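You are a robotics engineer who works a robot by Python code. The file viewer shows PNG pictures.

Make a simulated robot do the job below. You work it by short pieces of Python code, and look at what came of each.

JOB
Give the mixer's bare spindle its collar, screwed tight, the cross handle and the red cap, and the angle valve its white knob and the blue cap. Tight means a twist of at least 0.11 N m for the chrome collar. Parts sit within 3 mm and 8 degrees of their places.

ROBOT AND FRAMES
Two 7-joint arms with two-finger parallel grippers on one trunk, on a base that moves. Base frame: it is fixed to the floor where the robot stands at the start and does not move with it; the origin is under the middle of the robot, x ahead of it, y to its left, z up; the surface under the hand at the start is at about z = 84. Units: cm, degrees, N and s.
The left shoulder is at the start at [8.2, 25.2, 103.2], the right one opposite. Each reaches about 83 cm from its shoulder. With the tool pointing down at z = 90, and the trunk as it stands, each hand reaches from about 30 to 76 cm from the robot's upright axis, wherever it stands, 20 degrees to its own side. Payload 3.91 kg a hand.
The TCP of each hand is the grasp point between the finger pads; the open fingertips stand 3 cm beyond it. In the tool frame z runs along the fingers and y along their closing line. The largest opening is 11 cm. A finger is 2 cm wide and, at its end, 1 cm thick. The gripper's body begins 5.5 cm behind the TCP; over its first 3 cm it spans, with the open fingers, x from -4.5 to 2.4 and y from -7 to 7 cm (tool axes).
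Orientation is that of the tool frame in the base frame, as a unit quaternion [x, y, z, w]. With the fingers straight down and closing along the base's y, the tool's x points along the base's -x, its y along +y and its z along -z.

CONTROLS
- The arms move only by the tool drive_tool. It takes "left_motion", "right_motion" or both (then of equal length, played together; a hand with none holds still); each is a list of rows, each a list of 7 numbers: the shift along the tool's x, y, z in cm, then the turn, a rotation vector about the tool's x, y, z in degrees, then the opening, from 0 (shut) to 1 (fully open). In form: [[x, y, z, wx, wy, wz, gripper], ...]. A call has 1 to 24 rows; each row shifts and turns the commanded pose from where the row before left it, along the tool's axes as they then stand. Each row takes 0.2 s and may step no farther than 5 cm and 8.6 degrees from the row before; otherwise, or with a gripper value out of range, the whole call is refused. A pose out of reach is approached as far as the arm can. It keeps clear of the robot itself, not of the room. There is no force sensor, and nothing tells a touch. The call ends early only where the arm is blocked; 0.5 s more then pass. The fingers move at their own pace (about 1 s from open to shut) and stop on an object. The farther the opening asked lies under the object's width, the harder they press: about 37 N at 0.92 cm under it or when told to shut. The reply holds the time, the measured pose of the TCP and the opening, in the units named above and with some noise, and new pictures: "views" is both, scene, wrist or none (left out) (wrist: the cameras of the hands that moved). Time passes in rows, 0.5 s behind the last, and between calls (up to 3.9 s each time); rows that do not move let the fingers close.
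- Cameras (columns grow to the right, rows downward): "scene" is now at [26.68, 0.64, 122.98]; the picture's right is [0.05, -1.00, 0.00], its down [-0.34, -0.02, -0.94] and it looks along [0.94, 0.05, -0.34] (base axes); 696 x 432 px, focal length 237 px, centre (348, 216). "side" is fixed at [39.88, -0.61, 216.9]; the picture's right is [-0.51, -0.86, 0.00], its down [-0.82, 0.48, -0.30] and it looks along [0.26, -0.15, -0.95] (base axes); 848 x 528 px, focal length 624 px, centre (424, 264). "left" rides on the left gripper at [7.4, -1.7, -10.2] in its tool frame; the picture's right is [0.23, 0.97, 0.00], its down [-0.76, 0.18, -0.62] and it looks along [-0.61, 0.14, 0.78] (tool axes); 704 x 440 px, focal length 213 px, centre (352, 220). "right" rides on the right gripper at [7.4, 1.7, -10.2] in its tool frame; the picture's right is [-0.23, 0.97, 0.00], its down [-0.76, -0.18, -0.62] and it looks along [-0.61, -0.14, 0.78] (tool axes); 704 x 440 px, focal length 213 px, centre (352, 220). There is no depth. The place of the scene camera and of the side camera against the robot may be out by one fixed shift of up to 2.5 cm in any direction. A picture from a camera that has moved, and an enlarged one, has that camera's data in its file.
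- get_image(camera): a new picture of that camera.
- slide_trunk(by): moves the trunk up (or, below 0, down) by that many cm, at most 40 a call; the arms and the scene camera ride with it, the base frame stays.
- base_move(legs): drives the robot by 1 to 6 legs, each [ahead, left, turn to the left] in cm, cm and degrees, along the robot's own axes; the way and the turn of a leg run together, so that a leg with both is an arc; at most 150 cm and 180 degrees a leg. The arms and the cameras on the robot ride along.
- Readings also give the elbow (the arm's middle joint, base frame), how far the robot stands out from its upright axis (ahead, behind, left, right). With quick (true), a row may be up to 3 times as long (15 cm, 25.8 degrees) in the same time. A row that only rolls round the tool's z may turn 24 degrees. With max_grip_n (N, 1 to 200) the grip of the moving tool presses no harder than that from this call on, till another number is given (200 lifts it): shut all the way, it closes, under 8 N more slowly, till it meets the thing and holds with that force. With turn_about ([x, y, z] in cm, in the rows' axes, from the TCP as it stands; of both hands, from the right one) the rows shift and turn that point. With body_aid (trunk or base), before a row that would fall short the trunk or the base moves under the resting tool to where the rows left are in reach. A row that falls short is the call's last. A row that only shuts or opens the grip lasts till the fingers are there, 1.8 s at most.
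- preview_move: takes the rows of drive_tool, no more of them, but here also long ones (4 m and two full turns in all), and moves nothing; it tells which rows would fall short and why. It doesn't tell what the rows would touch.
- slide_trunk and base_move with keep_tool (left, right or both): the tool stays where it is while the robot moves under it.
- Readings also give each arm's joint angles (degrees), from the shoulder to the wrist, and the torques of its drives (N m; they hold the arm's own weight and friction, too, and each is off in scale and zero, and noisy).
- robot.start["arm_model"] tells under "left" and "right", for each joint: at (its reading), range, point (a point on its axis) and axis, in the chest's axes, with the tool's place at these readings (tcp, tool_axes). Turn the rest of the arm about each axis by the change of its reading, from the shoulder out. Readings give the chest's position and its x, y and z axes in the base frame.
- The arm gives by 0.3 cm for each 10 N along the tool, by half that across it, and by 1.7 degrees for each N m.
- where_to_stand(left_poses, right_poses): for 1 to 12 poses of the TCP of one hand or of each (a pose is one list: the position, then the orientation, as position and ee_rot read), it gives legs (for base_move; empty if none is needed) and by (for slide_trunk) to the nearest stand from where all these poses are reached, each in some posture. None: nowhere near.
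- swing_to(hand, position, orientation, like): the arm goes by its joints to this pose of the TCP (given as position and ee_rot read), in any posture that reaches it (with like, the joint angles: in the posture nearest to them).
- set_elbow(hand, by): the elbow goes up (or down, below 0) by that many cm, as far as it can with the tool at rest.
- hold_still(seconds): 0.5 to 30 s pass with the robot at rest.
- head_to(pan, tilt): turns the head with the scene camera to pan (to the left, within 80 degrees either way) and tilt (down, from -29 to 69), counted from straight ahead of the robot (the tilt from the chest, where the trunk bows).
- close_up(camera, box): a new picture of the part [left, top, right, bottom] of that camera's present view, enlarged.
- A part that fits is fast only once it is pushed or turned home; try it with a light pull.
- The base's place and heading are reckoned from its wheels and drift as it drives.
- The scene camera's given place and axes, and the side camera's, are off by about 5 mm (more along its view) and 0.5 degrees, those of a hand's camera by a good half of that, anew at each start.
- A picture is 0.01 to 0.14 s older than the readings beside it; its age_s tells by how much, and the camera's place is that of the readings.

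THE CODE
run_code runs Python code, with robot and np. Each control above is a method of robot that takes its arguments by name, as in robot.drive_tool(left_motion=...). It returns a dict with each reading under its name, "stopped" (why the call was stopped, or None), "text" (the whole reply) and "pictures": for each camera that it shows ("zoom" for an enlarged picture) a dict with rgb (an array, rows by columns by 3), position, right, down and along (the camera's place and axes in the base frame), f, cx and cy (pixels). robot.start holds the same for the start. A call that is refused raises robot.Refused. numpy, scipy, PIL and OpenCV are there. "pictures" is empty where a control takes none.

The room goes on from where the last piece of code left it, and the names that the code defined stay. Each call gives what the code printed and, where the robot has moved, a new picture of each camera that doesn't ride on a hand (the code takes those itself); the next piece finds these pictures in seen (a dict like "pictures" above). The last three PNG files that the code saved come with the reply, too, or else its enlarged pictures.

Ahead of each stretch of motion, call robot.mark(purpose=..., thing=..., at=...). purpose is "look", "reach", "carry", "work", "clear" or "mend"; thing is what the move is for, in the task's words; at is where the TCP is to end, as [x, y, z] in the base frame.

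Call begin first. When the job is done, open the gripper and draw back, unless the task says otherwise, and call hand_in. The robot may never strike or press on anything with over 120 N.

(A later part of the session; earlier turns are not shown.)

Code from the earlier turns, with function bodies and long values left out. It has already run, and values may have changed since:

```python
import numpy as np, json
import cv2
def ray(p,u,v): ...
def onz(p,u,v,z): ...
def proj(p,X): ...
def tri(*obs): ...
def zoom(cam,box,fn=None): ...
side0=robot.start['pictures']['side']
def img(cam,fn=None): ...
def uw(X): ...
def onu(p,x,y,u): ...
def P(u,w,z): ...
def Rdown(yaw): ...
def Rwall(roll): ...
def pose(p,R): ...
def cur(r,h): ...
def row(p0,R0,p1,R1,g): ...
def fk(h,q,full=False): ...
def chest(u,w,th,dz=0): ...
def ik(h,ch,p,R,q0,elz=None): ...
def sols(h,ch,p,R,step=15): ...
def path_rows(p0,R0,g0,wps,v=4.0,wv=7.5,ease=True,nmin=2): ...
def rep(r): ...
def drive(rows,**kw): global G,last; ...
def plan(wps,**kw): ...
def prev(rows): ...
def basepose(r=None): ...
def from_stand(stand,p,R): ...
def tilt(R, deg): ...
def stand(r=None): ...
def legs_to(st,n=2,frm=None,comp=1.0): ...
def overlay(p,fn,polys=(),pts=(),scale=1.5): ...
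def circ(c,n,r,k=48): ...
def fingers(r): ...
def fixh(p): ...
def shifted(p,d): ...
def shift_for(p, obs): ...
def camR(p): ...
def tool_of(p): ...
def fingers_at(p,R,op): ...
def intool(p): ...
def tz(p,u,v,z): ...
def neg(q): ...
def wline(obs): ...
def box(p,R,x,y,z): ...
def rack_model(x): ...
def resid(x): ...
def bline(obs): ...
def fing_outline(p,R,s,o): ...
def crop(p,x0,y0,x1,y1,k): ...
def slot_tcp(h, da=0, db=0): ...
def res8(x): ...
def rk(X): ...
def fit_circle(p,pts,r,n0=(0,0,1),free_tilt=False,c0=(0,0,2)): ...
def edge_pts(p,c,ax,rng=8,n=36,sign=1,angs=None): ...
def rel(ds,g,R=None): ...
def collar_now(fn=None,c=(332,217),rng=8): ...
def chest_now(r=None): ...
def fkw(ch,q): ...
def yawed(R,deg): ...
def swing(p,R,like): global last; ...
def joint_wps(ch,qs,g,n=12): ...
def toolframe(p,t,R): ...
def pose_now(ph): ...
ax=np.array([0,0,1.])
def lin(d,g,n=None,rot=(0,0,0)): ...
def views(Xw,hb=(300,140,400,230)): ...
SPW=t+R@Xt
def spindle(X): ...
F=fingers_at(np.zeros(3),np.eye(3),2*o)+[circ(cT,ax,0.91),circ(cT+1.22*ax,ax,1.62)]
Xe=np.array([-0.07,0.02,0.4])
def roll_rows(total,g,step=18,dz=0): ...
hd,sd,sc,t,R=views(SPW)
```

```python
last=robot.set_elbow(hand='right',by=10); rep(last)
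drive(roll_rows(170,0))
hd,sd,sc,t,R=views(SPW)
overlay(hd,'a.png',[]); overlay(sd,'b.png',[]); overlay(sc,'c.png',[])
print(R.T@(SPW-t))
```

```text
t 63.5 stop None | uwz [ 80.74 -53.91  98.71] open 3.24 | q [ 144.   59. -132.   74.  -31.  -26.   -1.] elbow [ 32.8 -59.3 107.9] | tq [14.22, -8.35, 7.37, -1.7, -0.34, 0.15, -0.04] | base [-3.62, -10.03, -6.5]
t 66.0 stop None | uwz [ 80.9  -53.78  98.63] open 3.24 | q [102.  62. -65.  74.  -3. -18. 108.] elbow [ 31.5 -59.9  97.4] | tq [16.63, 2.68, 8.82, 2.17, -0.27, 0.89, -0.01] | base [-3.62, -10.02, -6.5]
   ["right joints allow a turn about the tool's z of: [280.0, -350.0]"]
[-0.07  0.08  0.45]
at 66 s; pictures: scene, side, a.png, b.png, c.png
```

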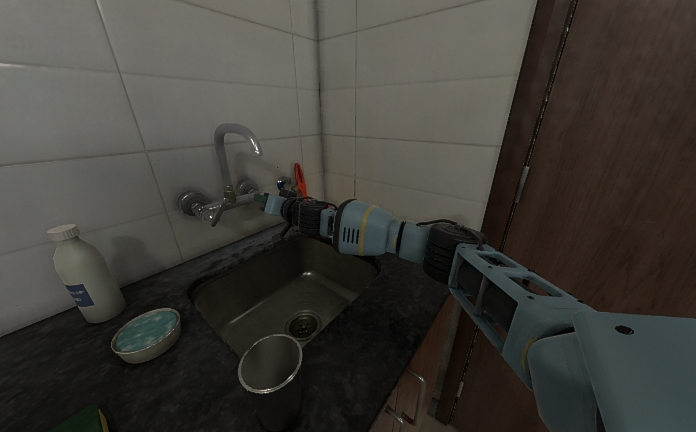

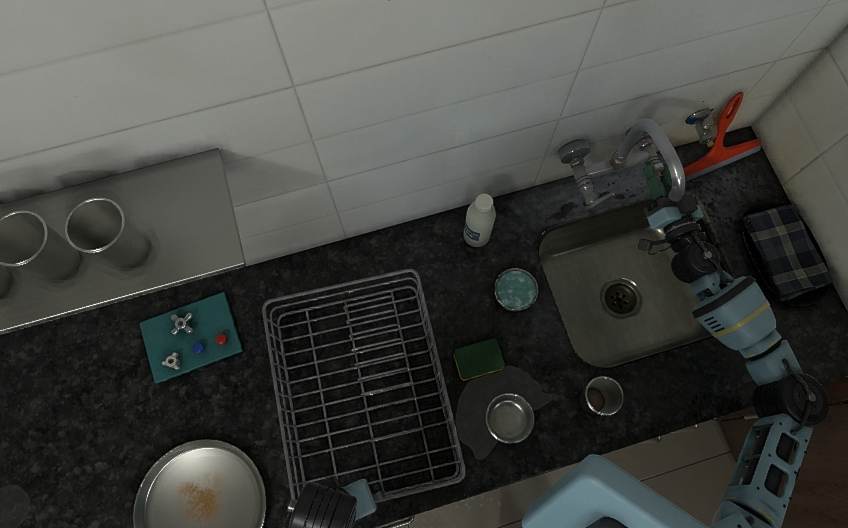

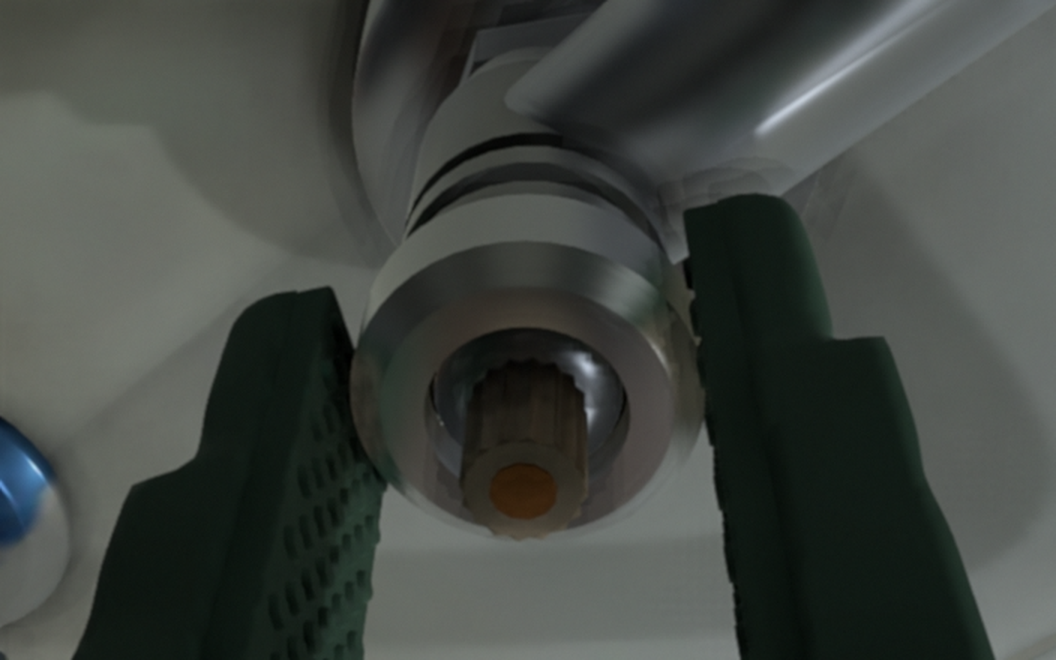

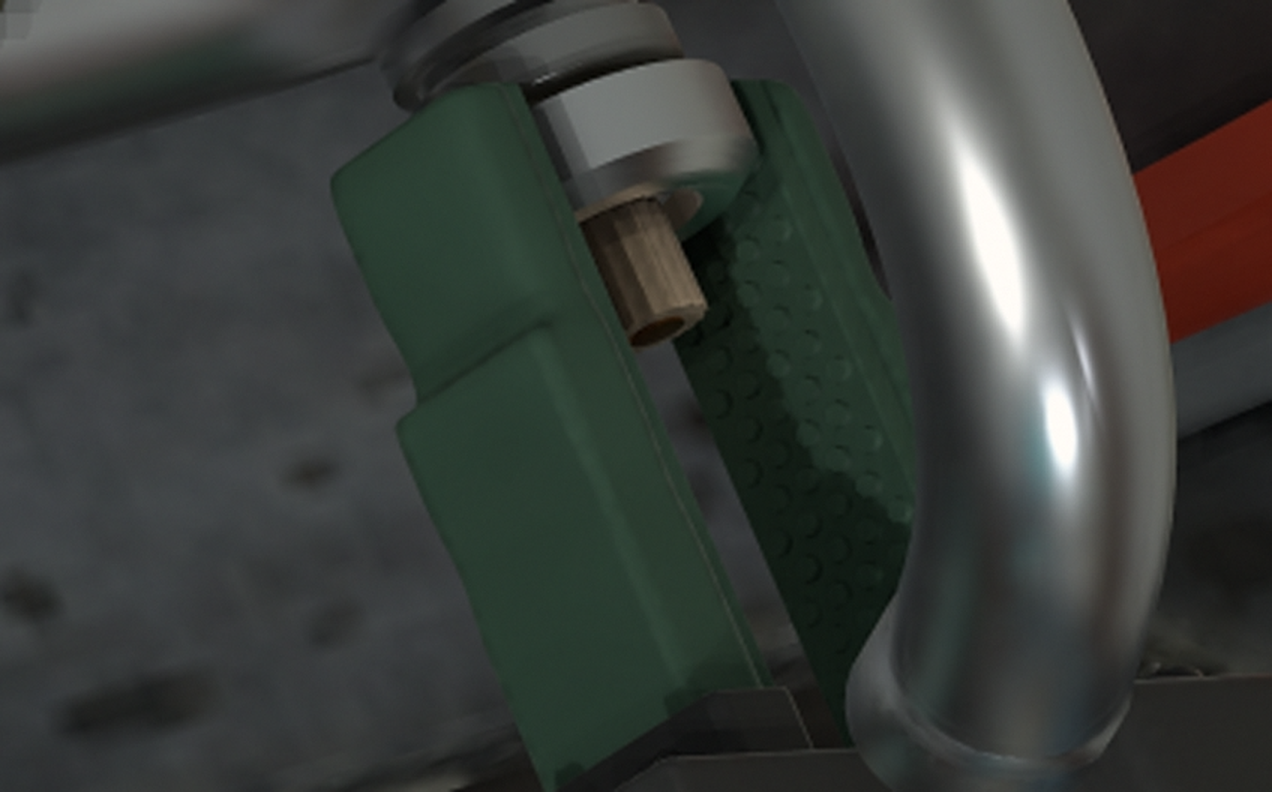

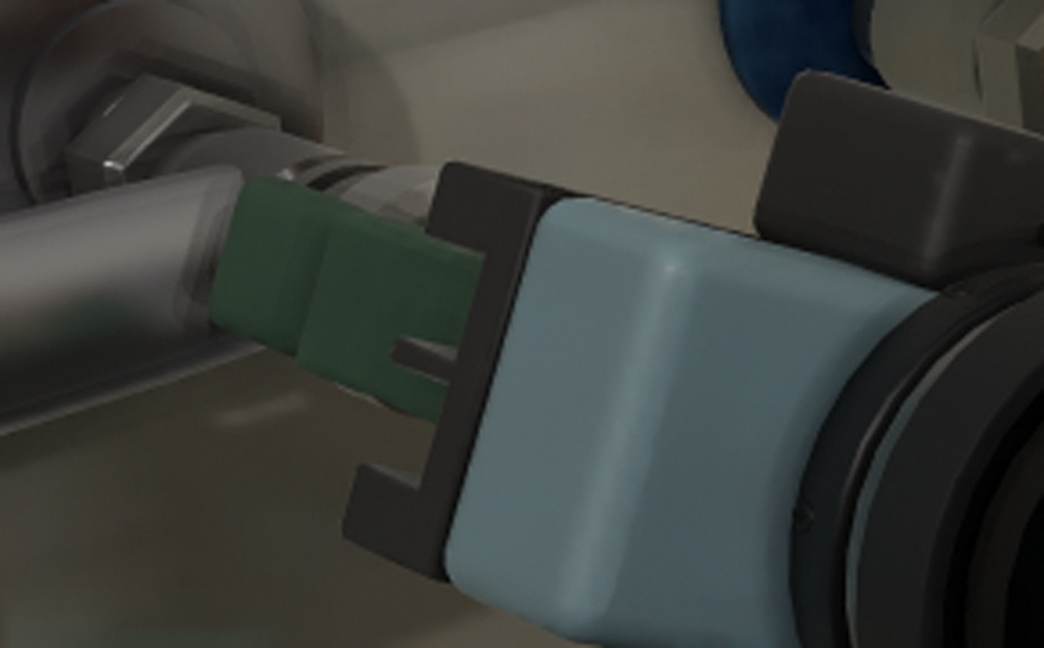

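```python
drive(roll_rows(70,0))
hd,sd,sc,t,R=views(SPW)
overlay(hd,'a.png',[]); overlay(sd,'b.png',[]); overlay(sc,'c.png',[])
print(R.T@(SPW-t))
```

```text
t 67.5 stop None | uwz [ 80.98 -53.79  98.69] open 3.26 | q [ 87.  56. -39.  74.  14. -19. 147.] elbow [ 31.8 -58.5  93.3] | tq [15.61, 6.13, 7.2, 4.78, -0.15, 1.24, 0.04] | base [-3.62, -10.02, -6.5]
   ["right joints allow a turn about the tool's z of: [210.0, -360.0]"]
[-0.02  0.04  0.39]
at 67 s; pictures: scene, side, a.png, b.png, c.png
```

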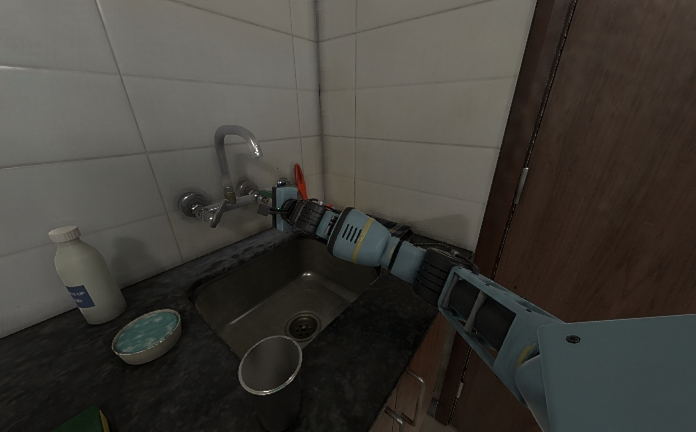

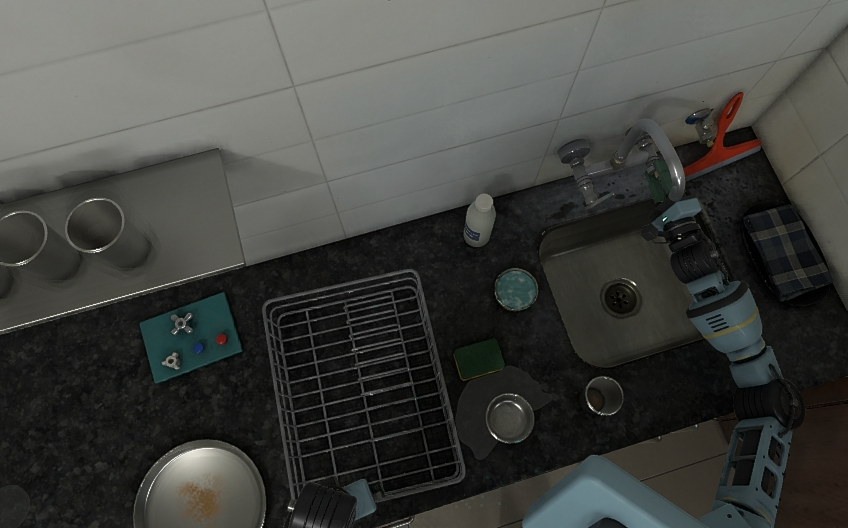

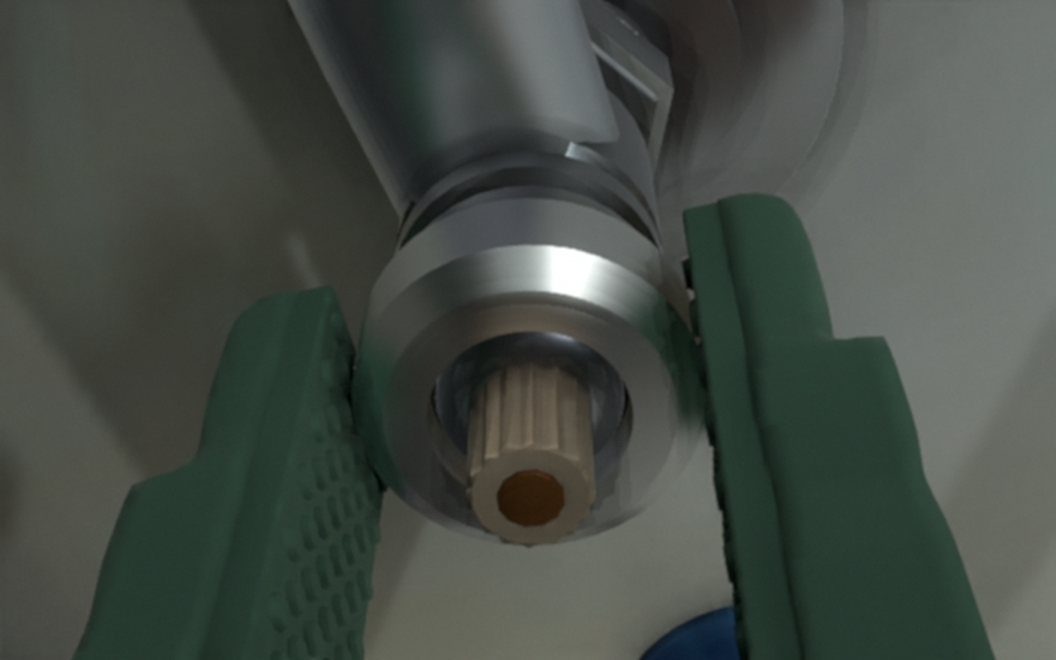

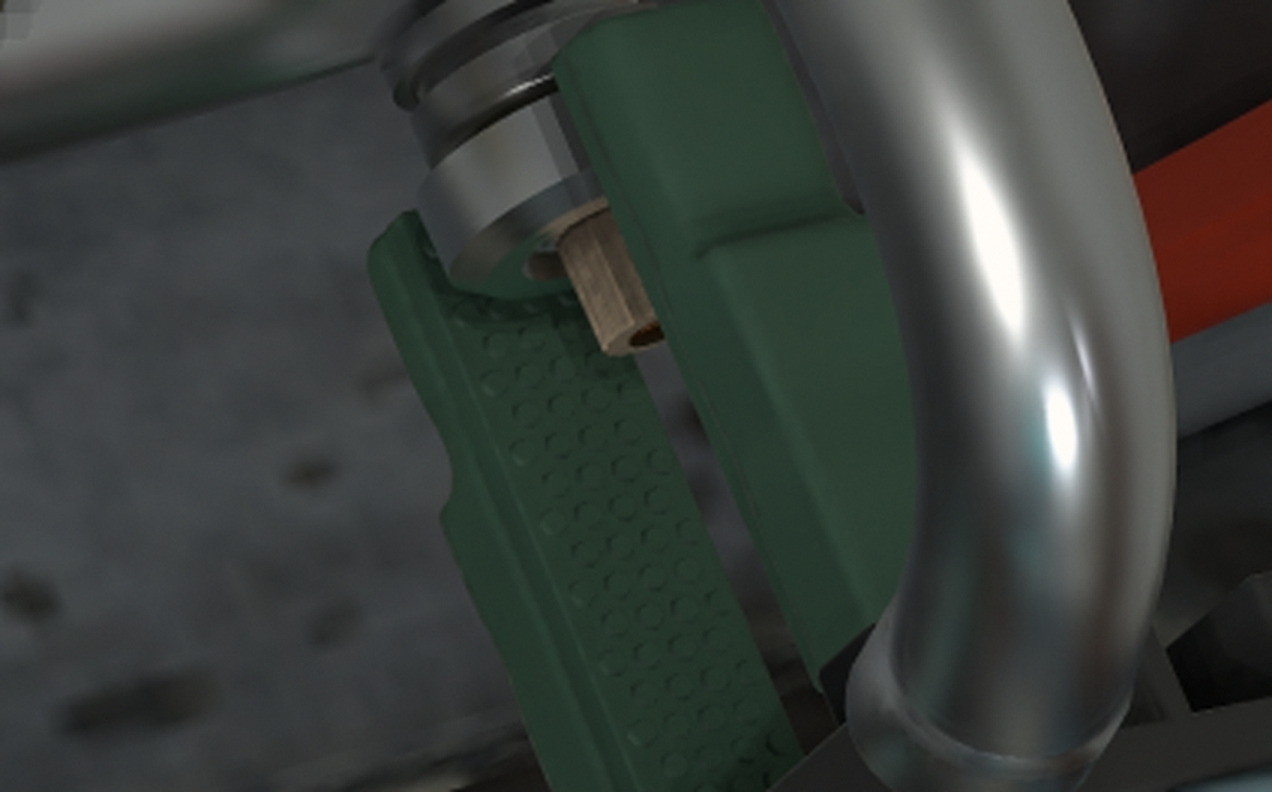

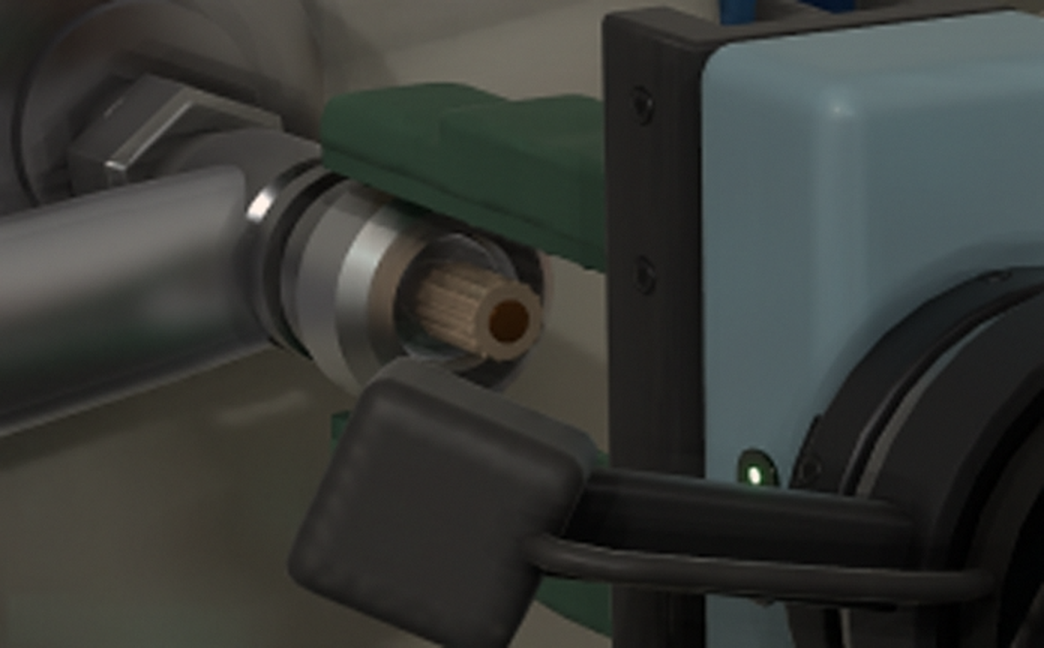

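```python
g=0.40
drive([[0,0,0,0,0,0,g]]+roll_rows(-240,g,step=22))
hd,sd,sc,t,R=views(SPW)
overlay(hd,'a.png',spindle(np.array([0,0,0.45]))[:1]+[circ([0,0,1.6],ax,0.91)]); overlay(sd,'b.png',[]); overlay(sc,'c.png',[])
print(R.T@(SPW-t))
```

```text
t 70.8 stop None | uwz [ 80.81 -53.56  98.48] open 4.44 | q [ 141.   60. -126.   74.  -29.  -25.   -7.] elbow [ 32.6 -59.4 106.9] | tq [15.37, -4.65, 8.04, -2.67, -0.32, -0.45, -0.04] | base [-3.62, -10.02, -6.5]
   ["right joints allow a turn about the tool's z of: [360.0, -180.0]"]
[0.21 0.06 0.48]
at 71 s; pictures: scene, side, a.png, b.png, c.png
```

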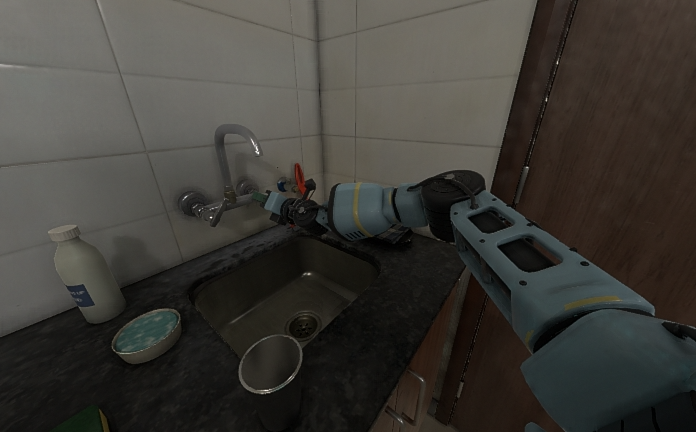

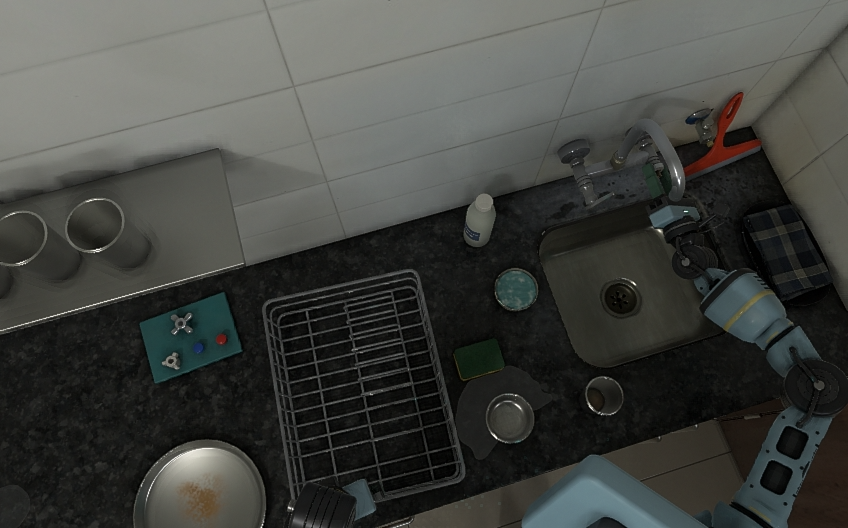

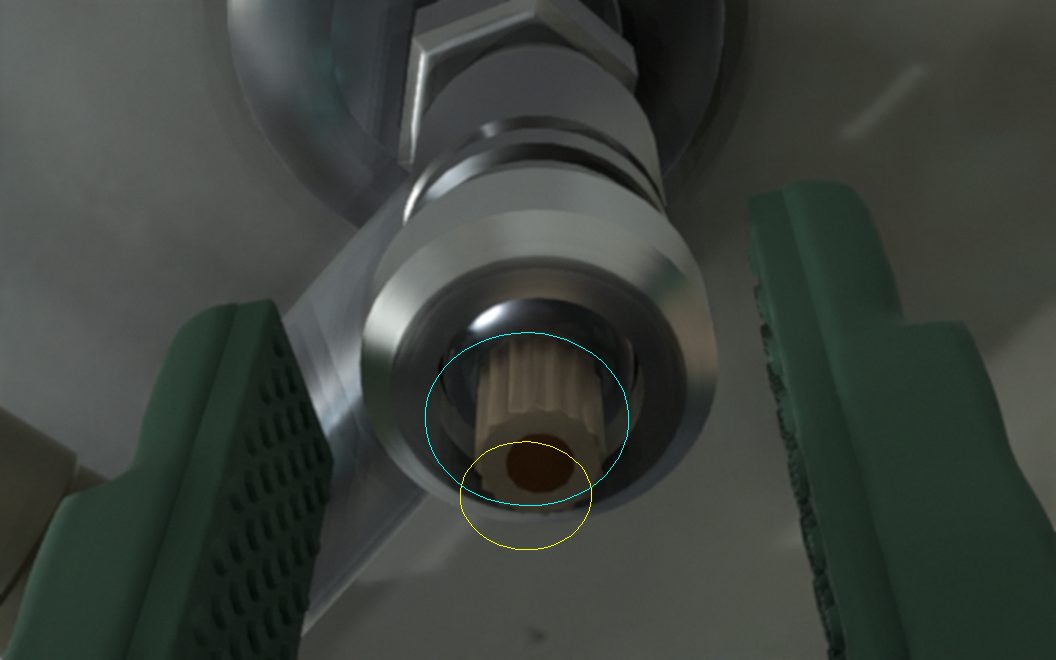

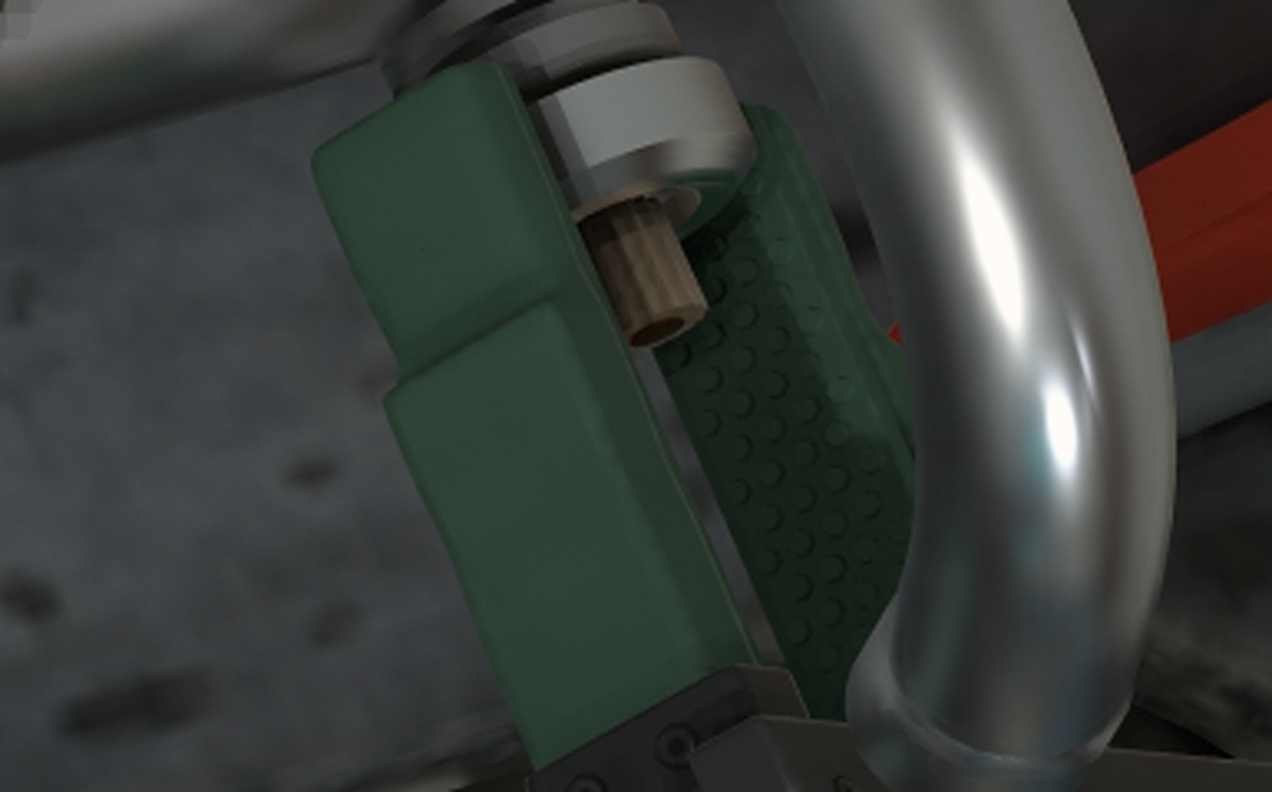

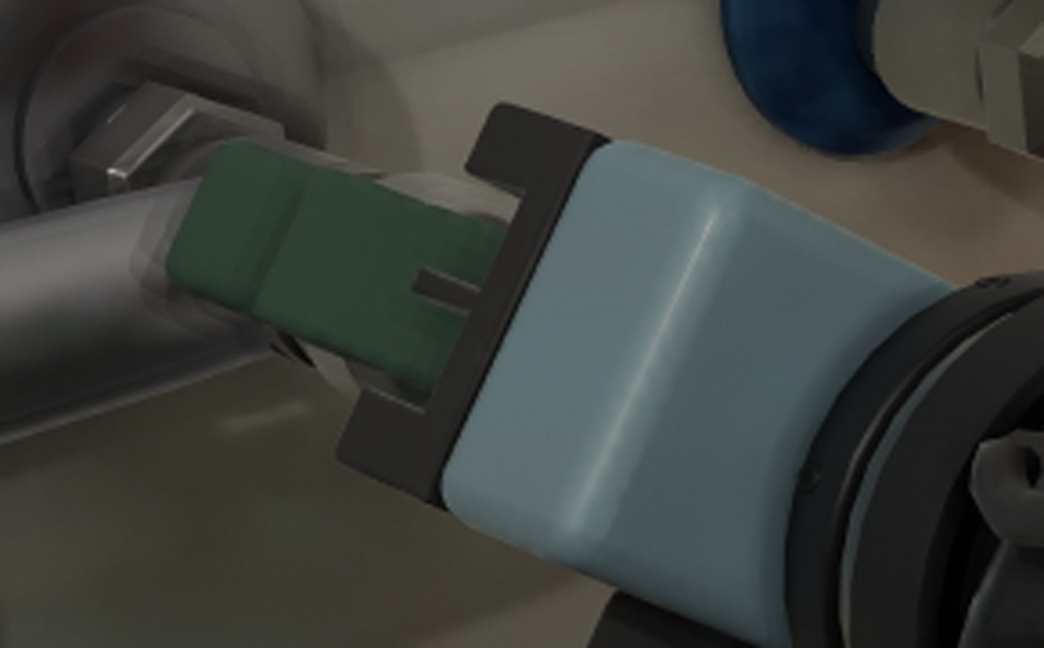

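```python
drive([[0.28,0.1,0,0,0,0,g],[0,0,0,0,0,0,0]]+roll_rows(120,0))
hd,sd,sc,t,R=views(SPW)
overlay(hd,'a.png',spindle(np.array([0,0,0.45]))[:1]+[circ([0,0,1.6],ax,0.91)]); overlay(sd,'b.png',[])
print(R.T@(SPW-t))
```

```text
t 74.0 stop None | uwz [ 80.92 -53.88  98.73] open 3.17 | q [112.  63. -80.  74. -12. -18.  74.] elbow [ 31.8 -60.4  99.8] | tq [15.97, 4.61, 9.21, -0.03, -0.42, -0.41, -0.05] | base [-3.62, -10.02, -6.5]
   ["right joints allow a turn about the tool's z of: [330.0, -300.0]"]
[0.02 0.05 0.41]
at 74 s; pictures: scene, side, a.png, b.png
```

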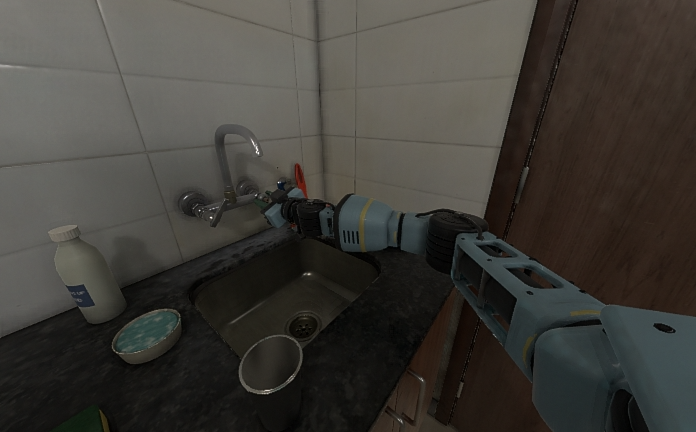

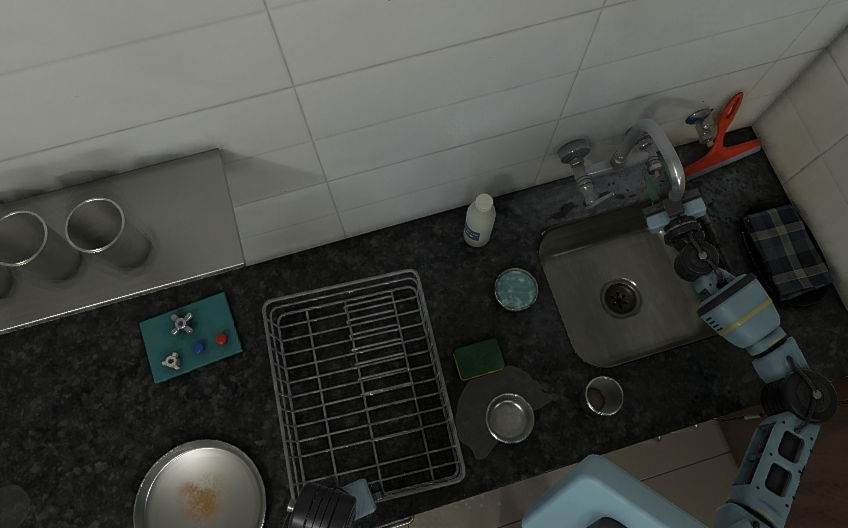

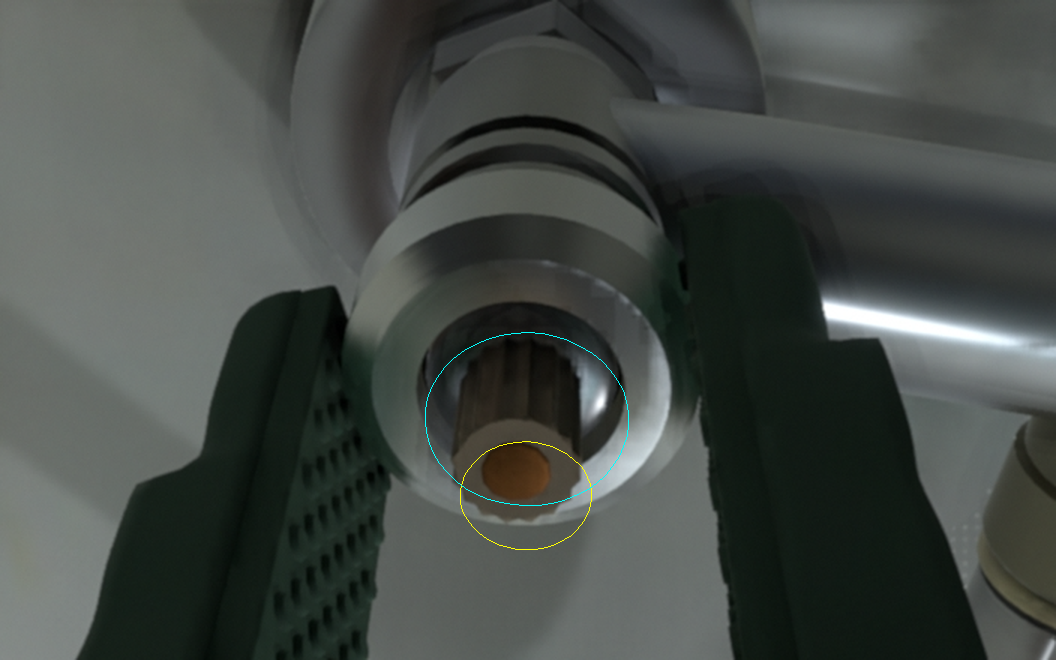

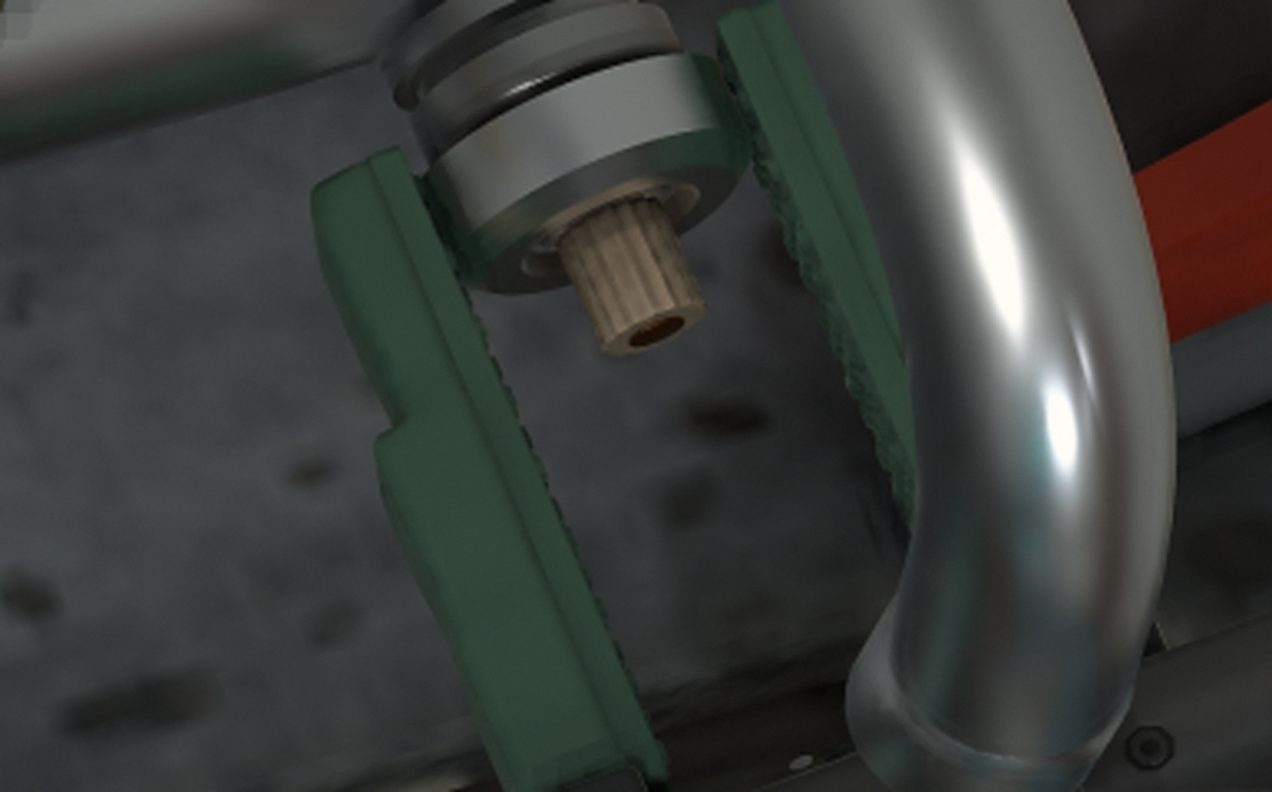

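```python
from scipy.ndimage import map_coordinates
SB=None
def collar_edge(fn=None):
    c=proj(shifted(side0,P(1.38,-0.11,0.45)),SPW); z=zoom('side',[c[0]-32,c[1]-17,c[0]+32,c[1]+23],fn)
    g_=cv2.GaussianBlur(z['rgb'].astype(np.float32).mean(2),(0,0),1.2); out=[]
    for x in (380,400,420,440):
        ys=np.arange(20,75,0.1); v=map_coordinates(g_,[ys,np.full_like(ys,x)],order=1); out.append(round(float(ys[np.argmax(np.gradient(v))]),1))
    return out
print(collar_edge())
drive(roll_rows(115,0))
print(collar_edge('b.png'))
zh=zoom('right',(300,140,400,230),'a.png')
```

```text
[54.3, 46.5, 41.1, 36.5]
t 76.0 stop None | uwz [ 81.01 -54.07  98.65] open 3.17 | q [ 87.  55. -37.  74.  17. -20. 137.] elbow [ 31.9 -58.3  92.7] | tq [17.6, 8.11, 8.16, 5.34, -0.29, 1.73, -0.01] | base [-3.62, -10.02, -6.5]
   ["right joints allow a turn about the tool's z of: [220.0, -360.0]"]
[56.1, 21.3, 33.1, 20.0]
at 76 s; pictures: scene, side, b.png, a.png
```

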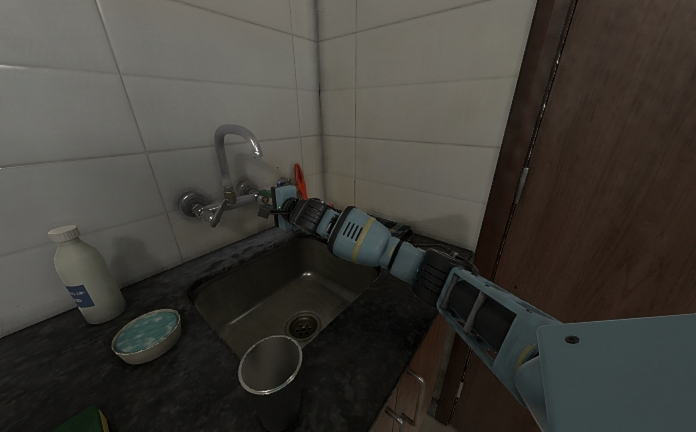

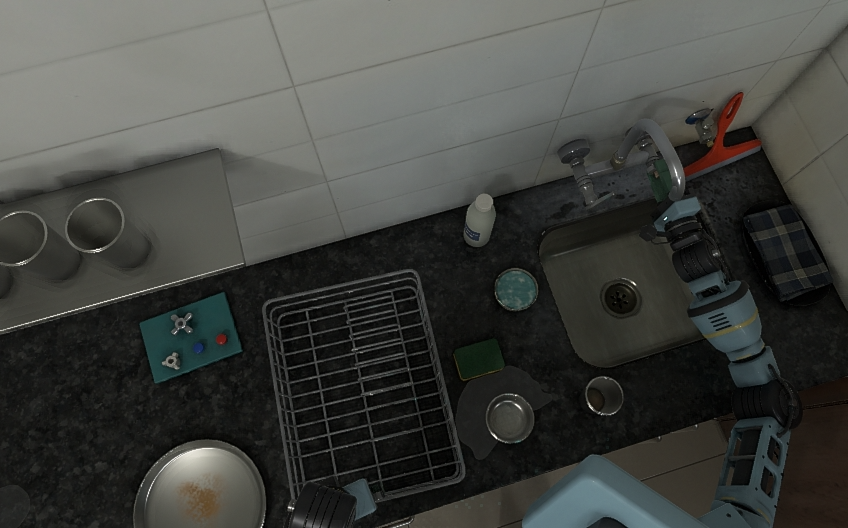

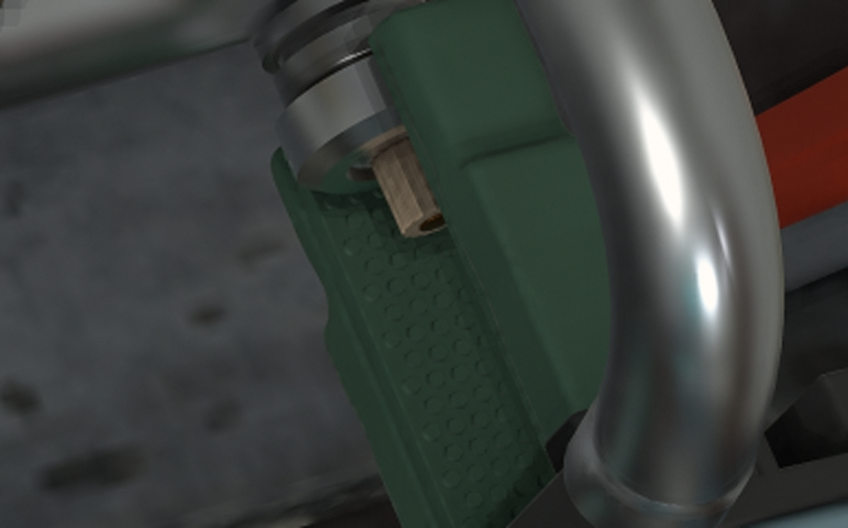

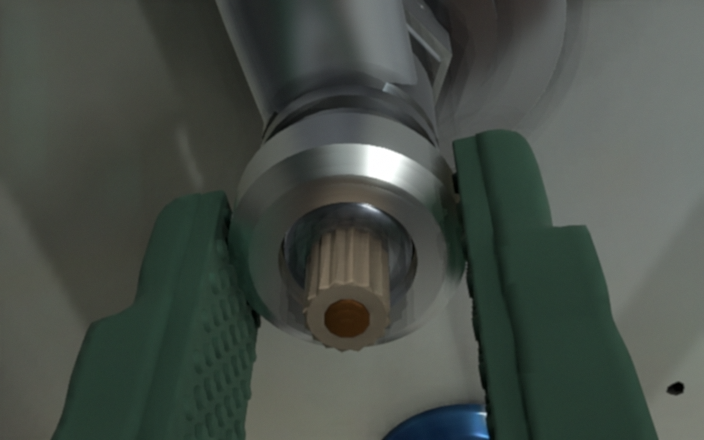

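```python
drive([[0,0,0,0,0,0,g]]+roll_rows(-235,g,step=22))
print(collar_edge('b.png'))
zh=zoom('right',(300,140,400,230))
overlay(intool(zh),'a.png',spindle(np.array([0,0,0.4]))[:1]+[circ([0,0,1.65],ax,0.91)])
```

```text
t 79.2 stop None | uwz [ 80.88 -53.84  98.76] open 4.35 | q [ 140.   60. -124.   74.  -30.  -24.   -7.] elbow [ 32.6 -59.1 106.7] | tq [15.92, -4.17, 7.27, -2.49, -0.18, -0.45, -0.04] | base [-3.62, -10.02, -6.5]
   ["right joints allow a turn about the tool's z of: [360.0, -180.0]"]
[50.5, 43.7, 37.6, 34.2]
at 79 s; pictures: scene, side, b.png, a.png
```

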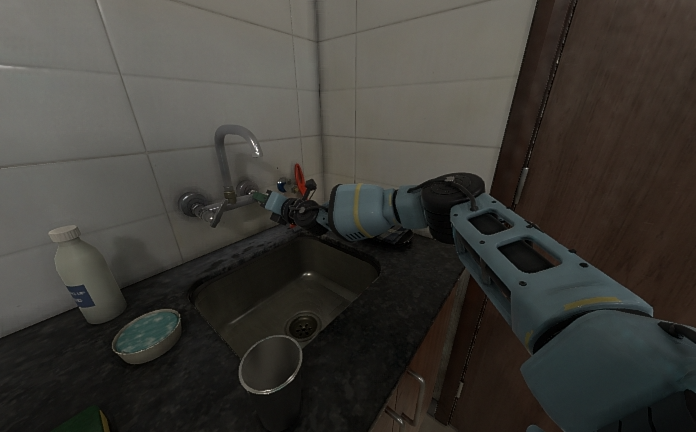

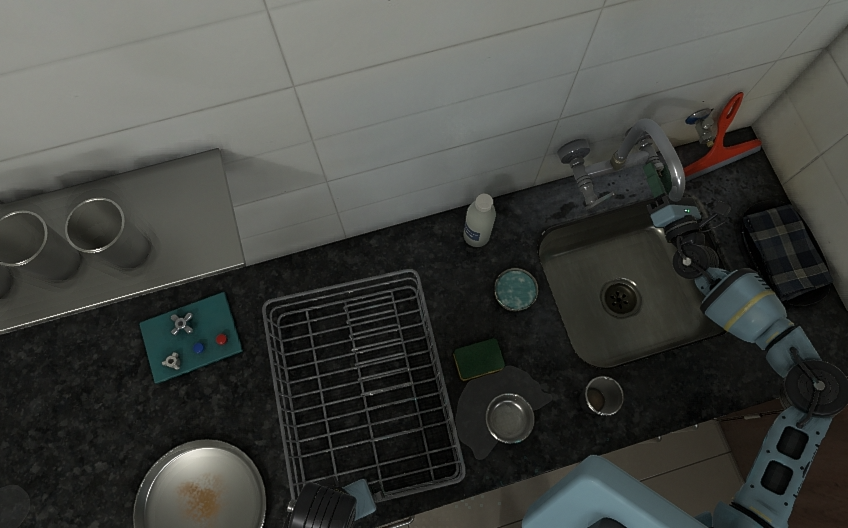

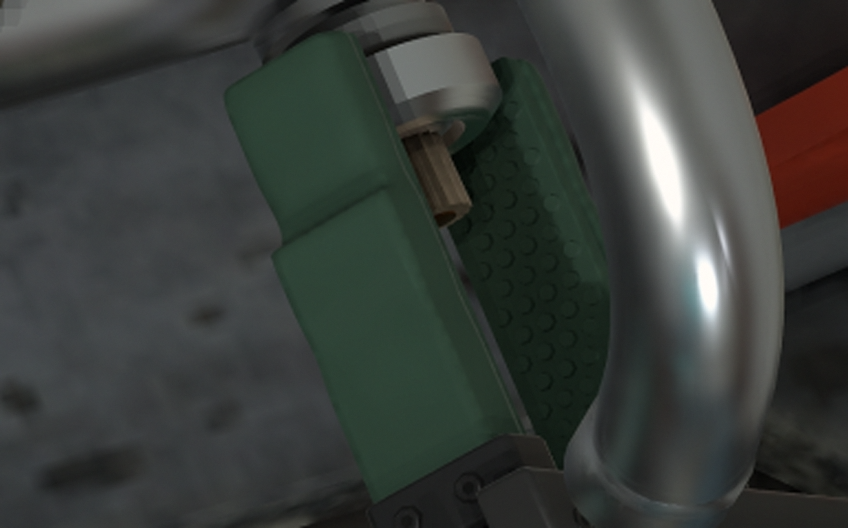

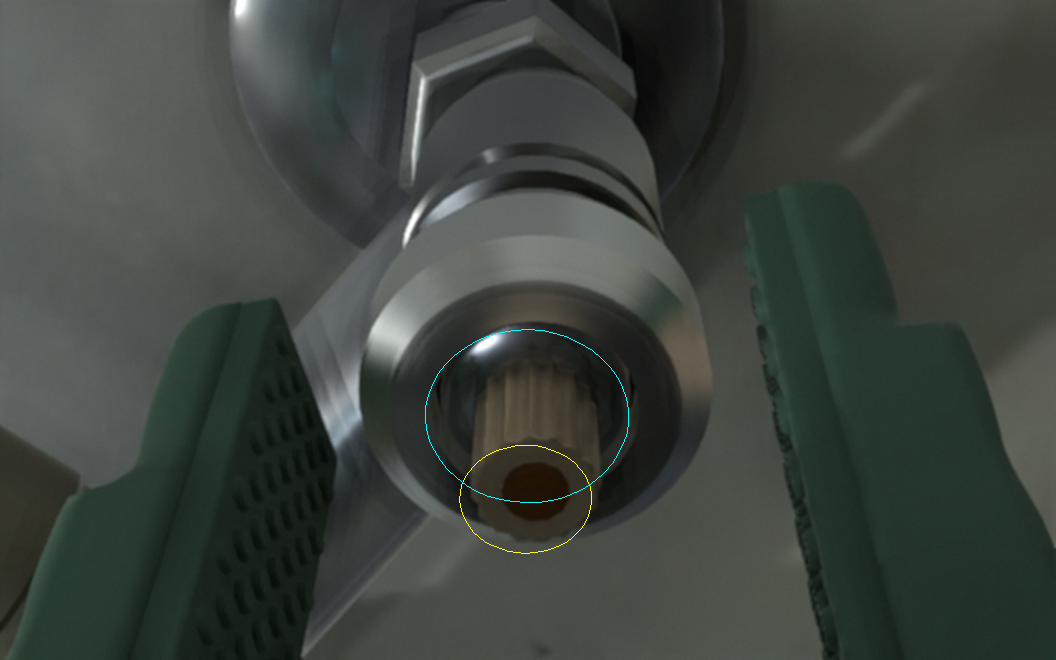

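```python
drive([[0,0,0,0,0,0,0]]+roll_rows(60,0))
print(collar_edge())
for k in range(2):
    if last['right_joint torques'][6]>0.12: break
    drive(roll_rows(50,0)); print(collar_edge('b.png'))
zh=zoom('right',(300,140,400,230),'a.png')
```

```text
t 82.0 stop None | uwz [ 80.9  -53.92  98.55] open 3.15 | q [ 125.   63. -100.   74.  -22.  -20.   33.] elbow [ 32.4 -60.3 103.3] | tq [19.33, 0.57, 10.32, -1.12, -0.52, -0.87, -0.09] | base [-3.62, -10.02, -6.5]
   ["right joints allow a turn about the tool's z of: [360.0, -240.0]"]
[36.1, 26.1, 25.1, 21.5]
t 83.2 stop None | uwz [ 80.91 -53.89  98.52] open 3.16 | q [113.  63. -82.  74. -12. -18.  66.] elbow [ 31.9 -60.5 100.4] | tq [21.36, 3.67, 12.33, -0.32, -0.85, -0.74, 0.03] | base [-3.62, -10.02, -6.5]
   ["right joints allow a turn about the tool's z of: [340.0, -290.0]"]
[47.1, 40.3, 34.3, 30.5]
t 84.4 stop None | uwz [ 81.   -53.96  99.01] open 3.16 | q [103.  62. -65.  74.  -1. -18.  97.] elbow [ 32.2 -59.9  97.8] | tq [14.25, 4.67, 7.4, 1.49, -0.25, 0.52, -0.1] | base [-3.62, -10.03, -6.5]
   ["right joints allow a turn about the tool's z of: [290.0, -340.0]"]
[47.3, 39.7, 34.1, 30.1]
at 84 s; pictures: scene, side, b.png, a.png
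```

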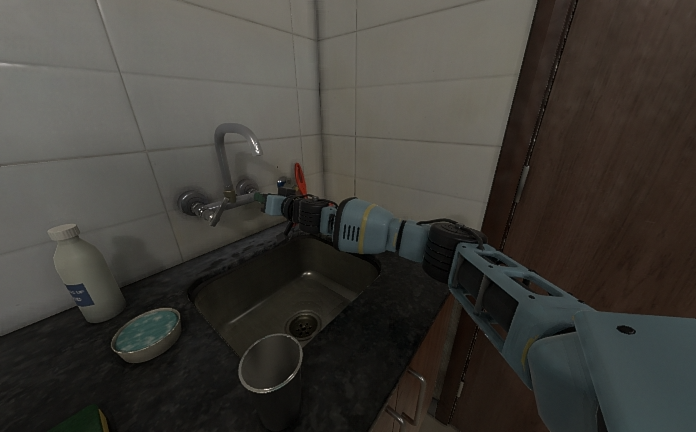

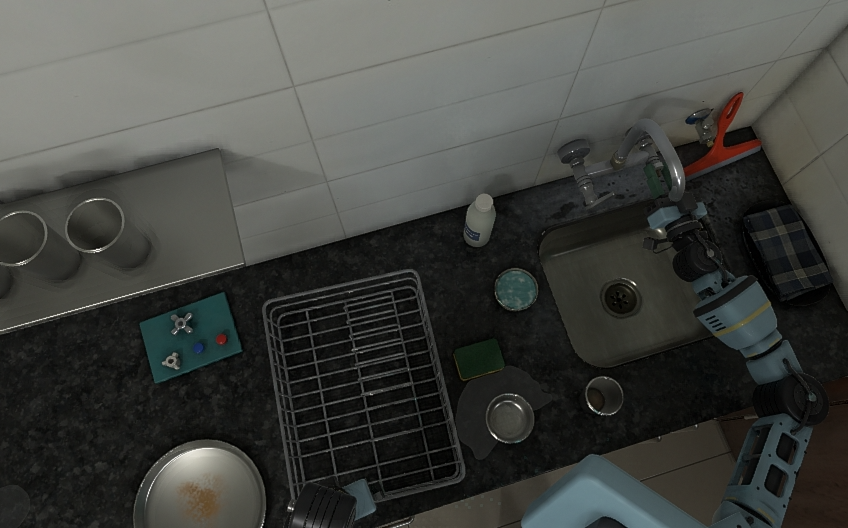

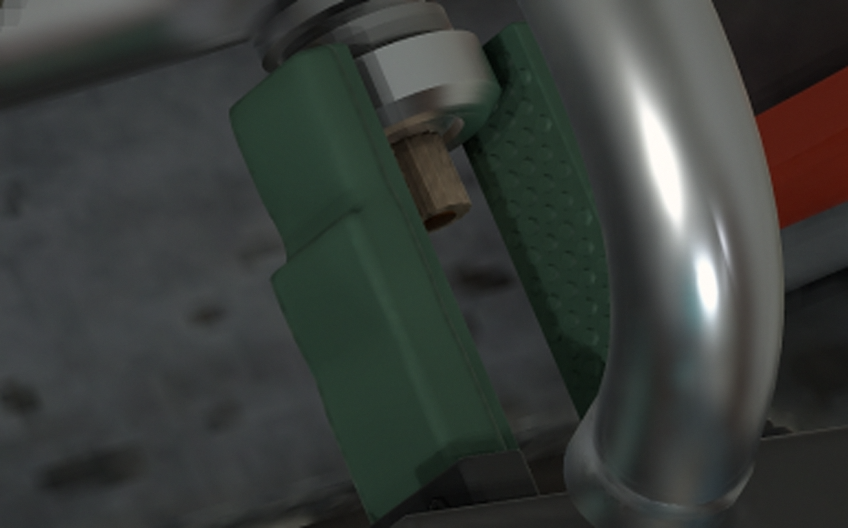

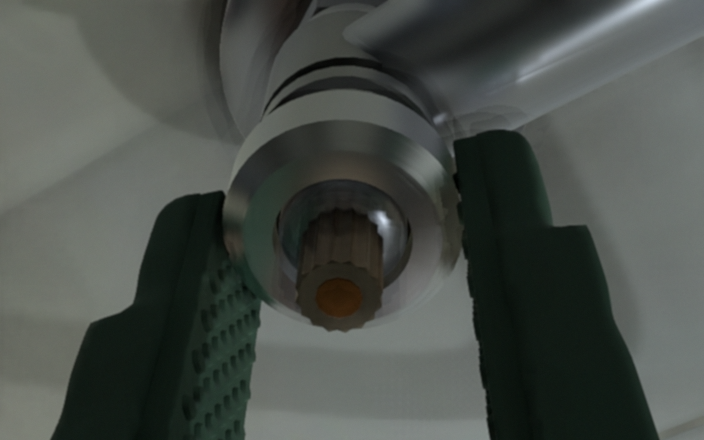

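```python
drive([[0,0,0,0,0,0,g]]+roll_rows(-45,g,step=22))
print(collar_edge('b.png'))
zh=zoom('right',(300,140,400,230))
overlay(intool(zh),'a.png',spindle(np.array([0,0,0.35]))[:1]+[circ([0,0,1.65],ax,0.91)])
```

```text
t 86.7 stop None | uwz [ 81.   -53.94  98.71] open 4.36 | q [112.  63. -80.  74. -11. -18.  69.] elbow [ 32.  -60.5 100.2] | tq [15.54, 2.61, 8.41, 0.22, -0.39, 0.11, -0.05] | base [-3.62, -10.02, -6.5]
   ["right joints allow a turn about the tool's z of: [340.0, -300.0]"]
[47.1, 39.7, 34.1, 30.3]
at 87 s; pictures: scene, side, b.png, a.png
```

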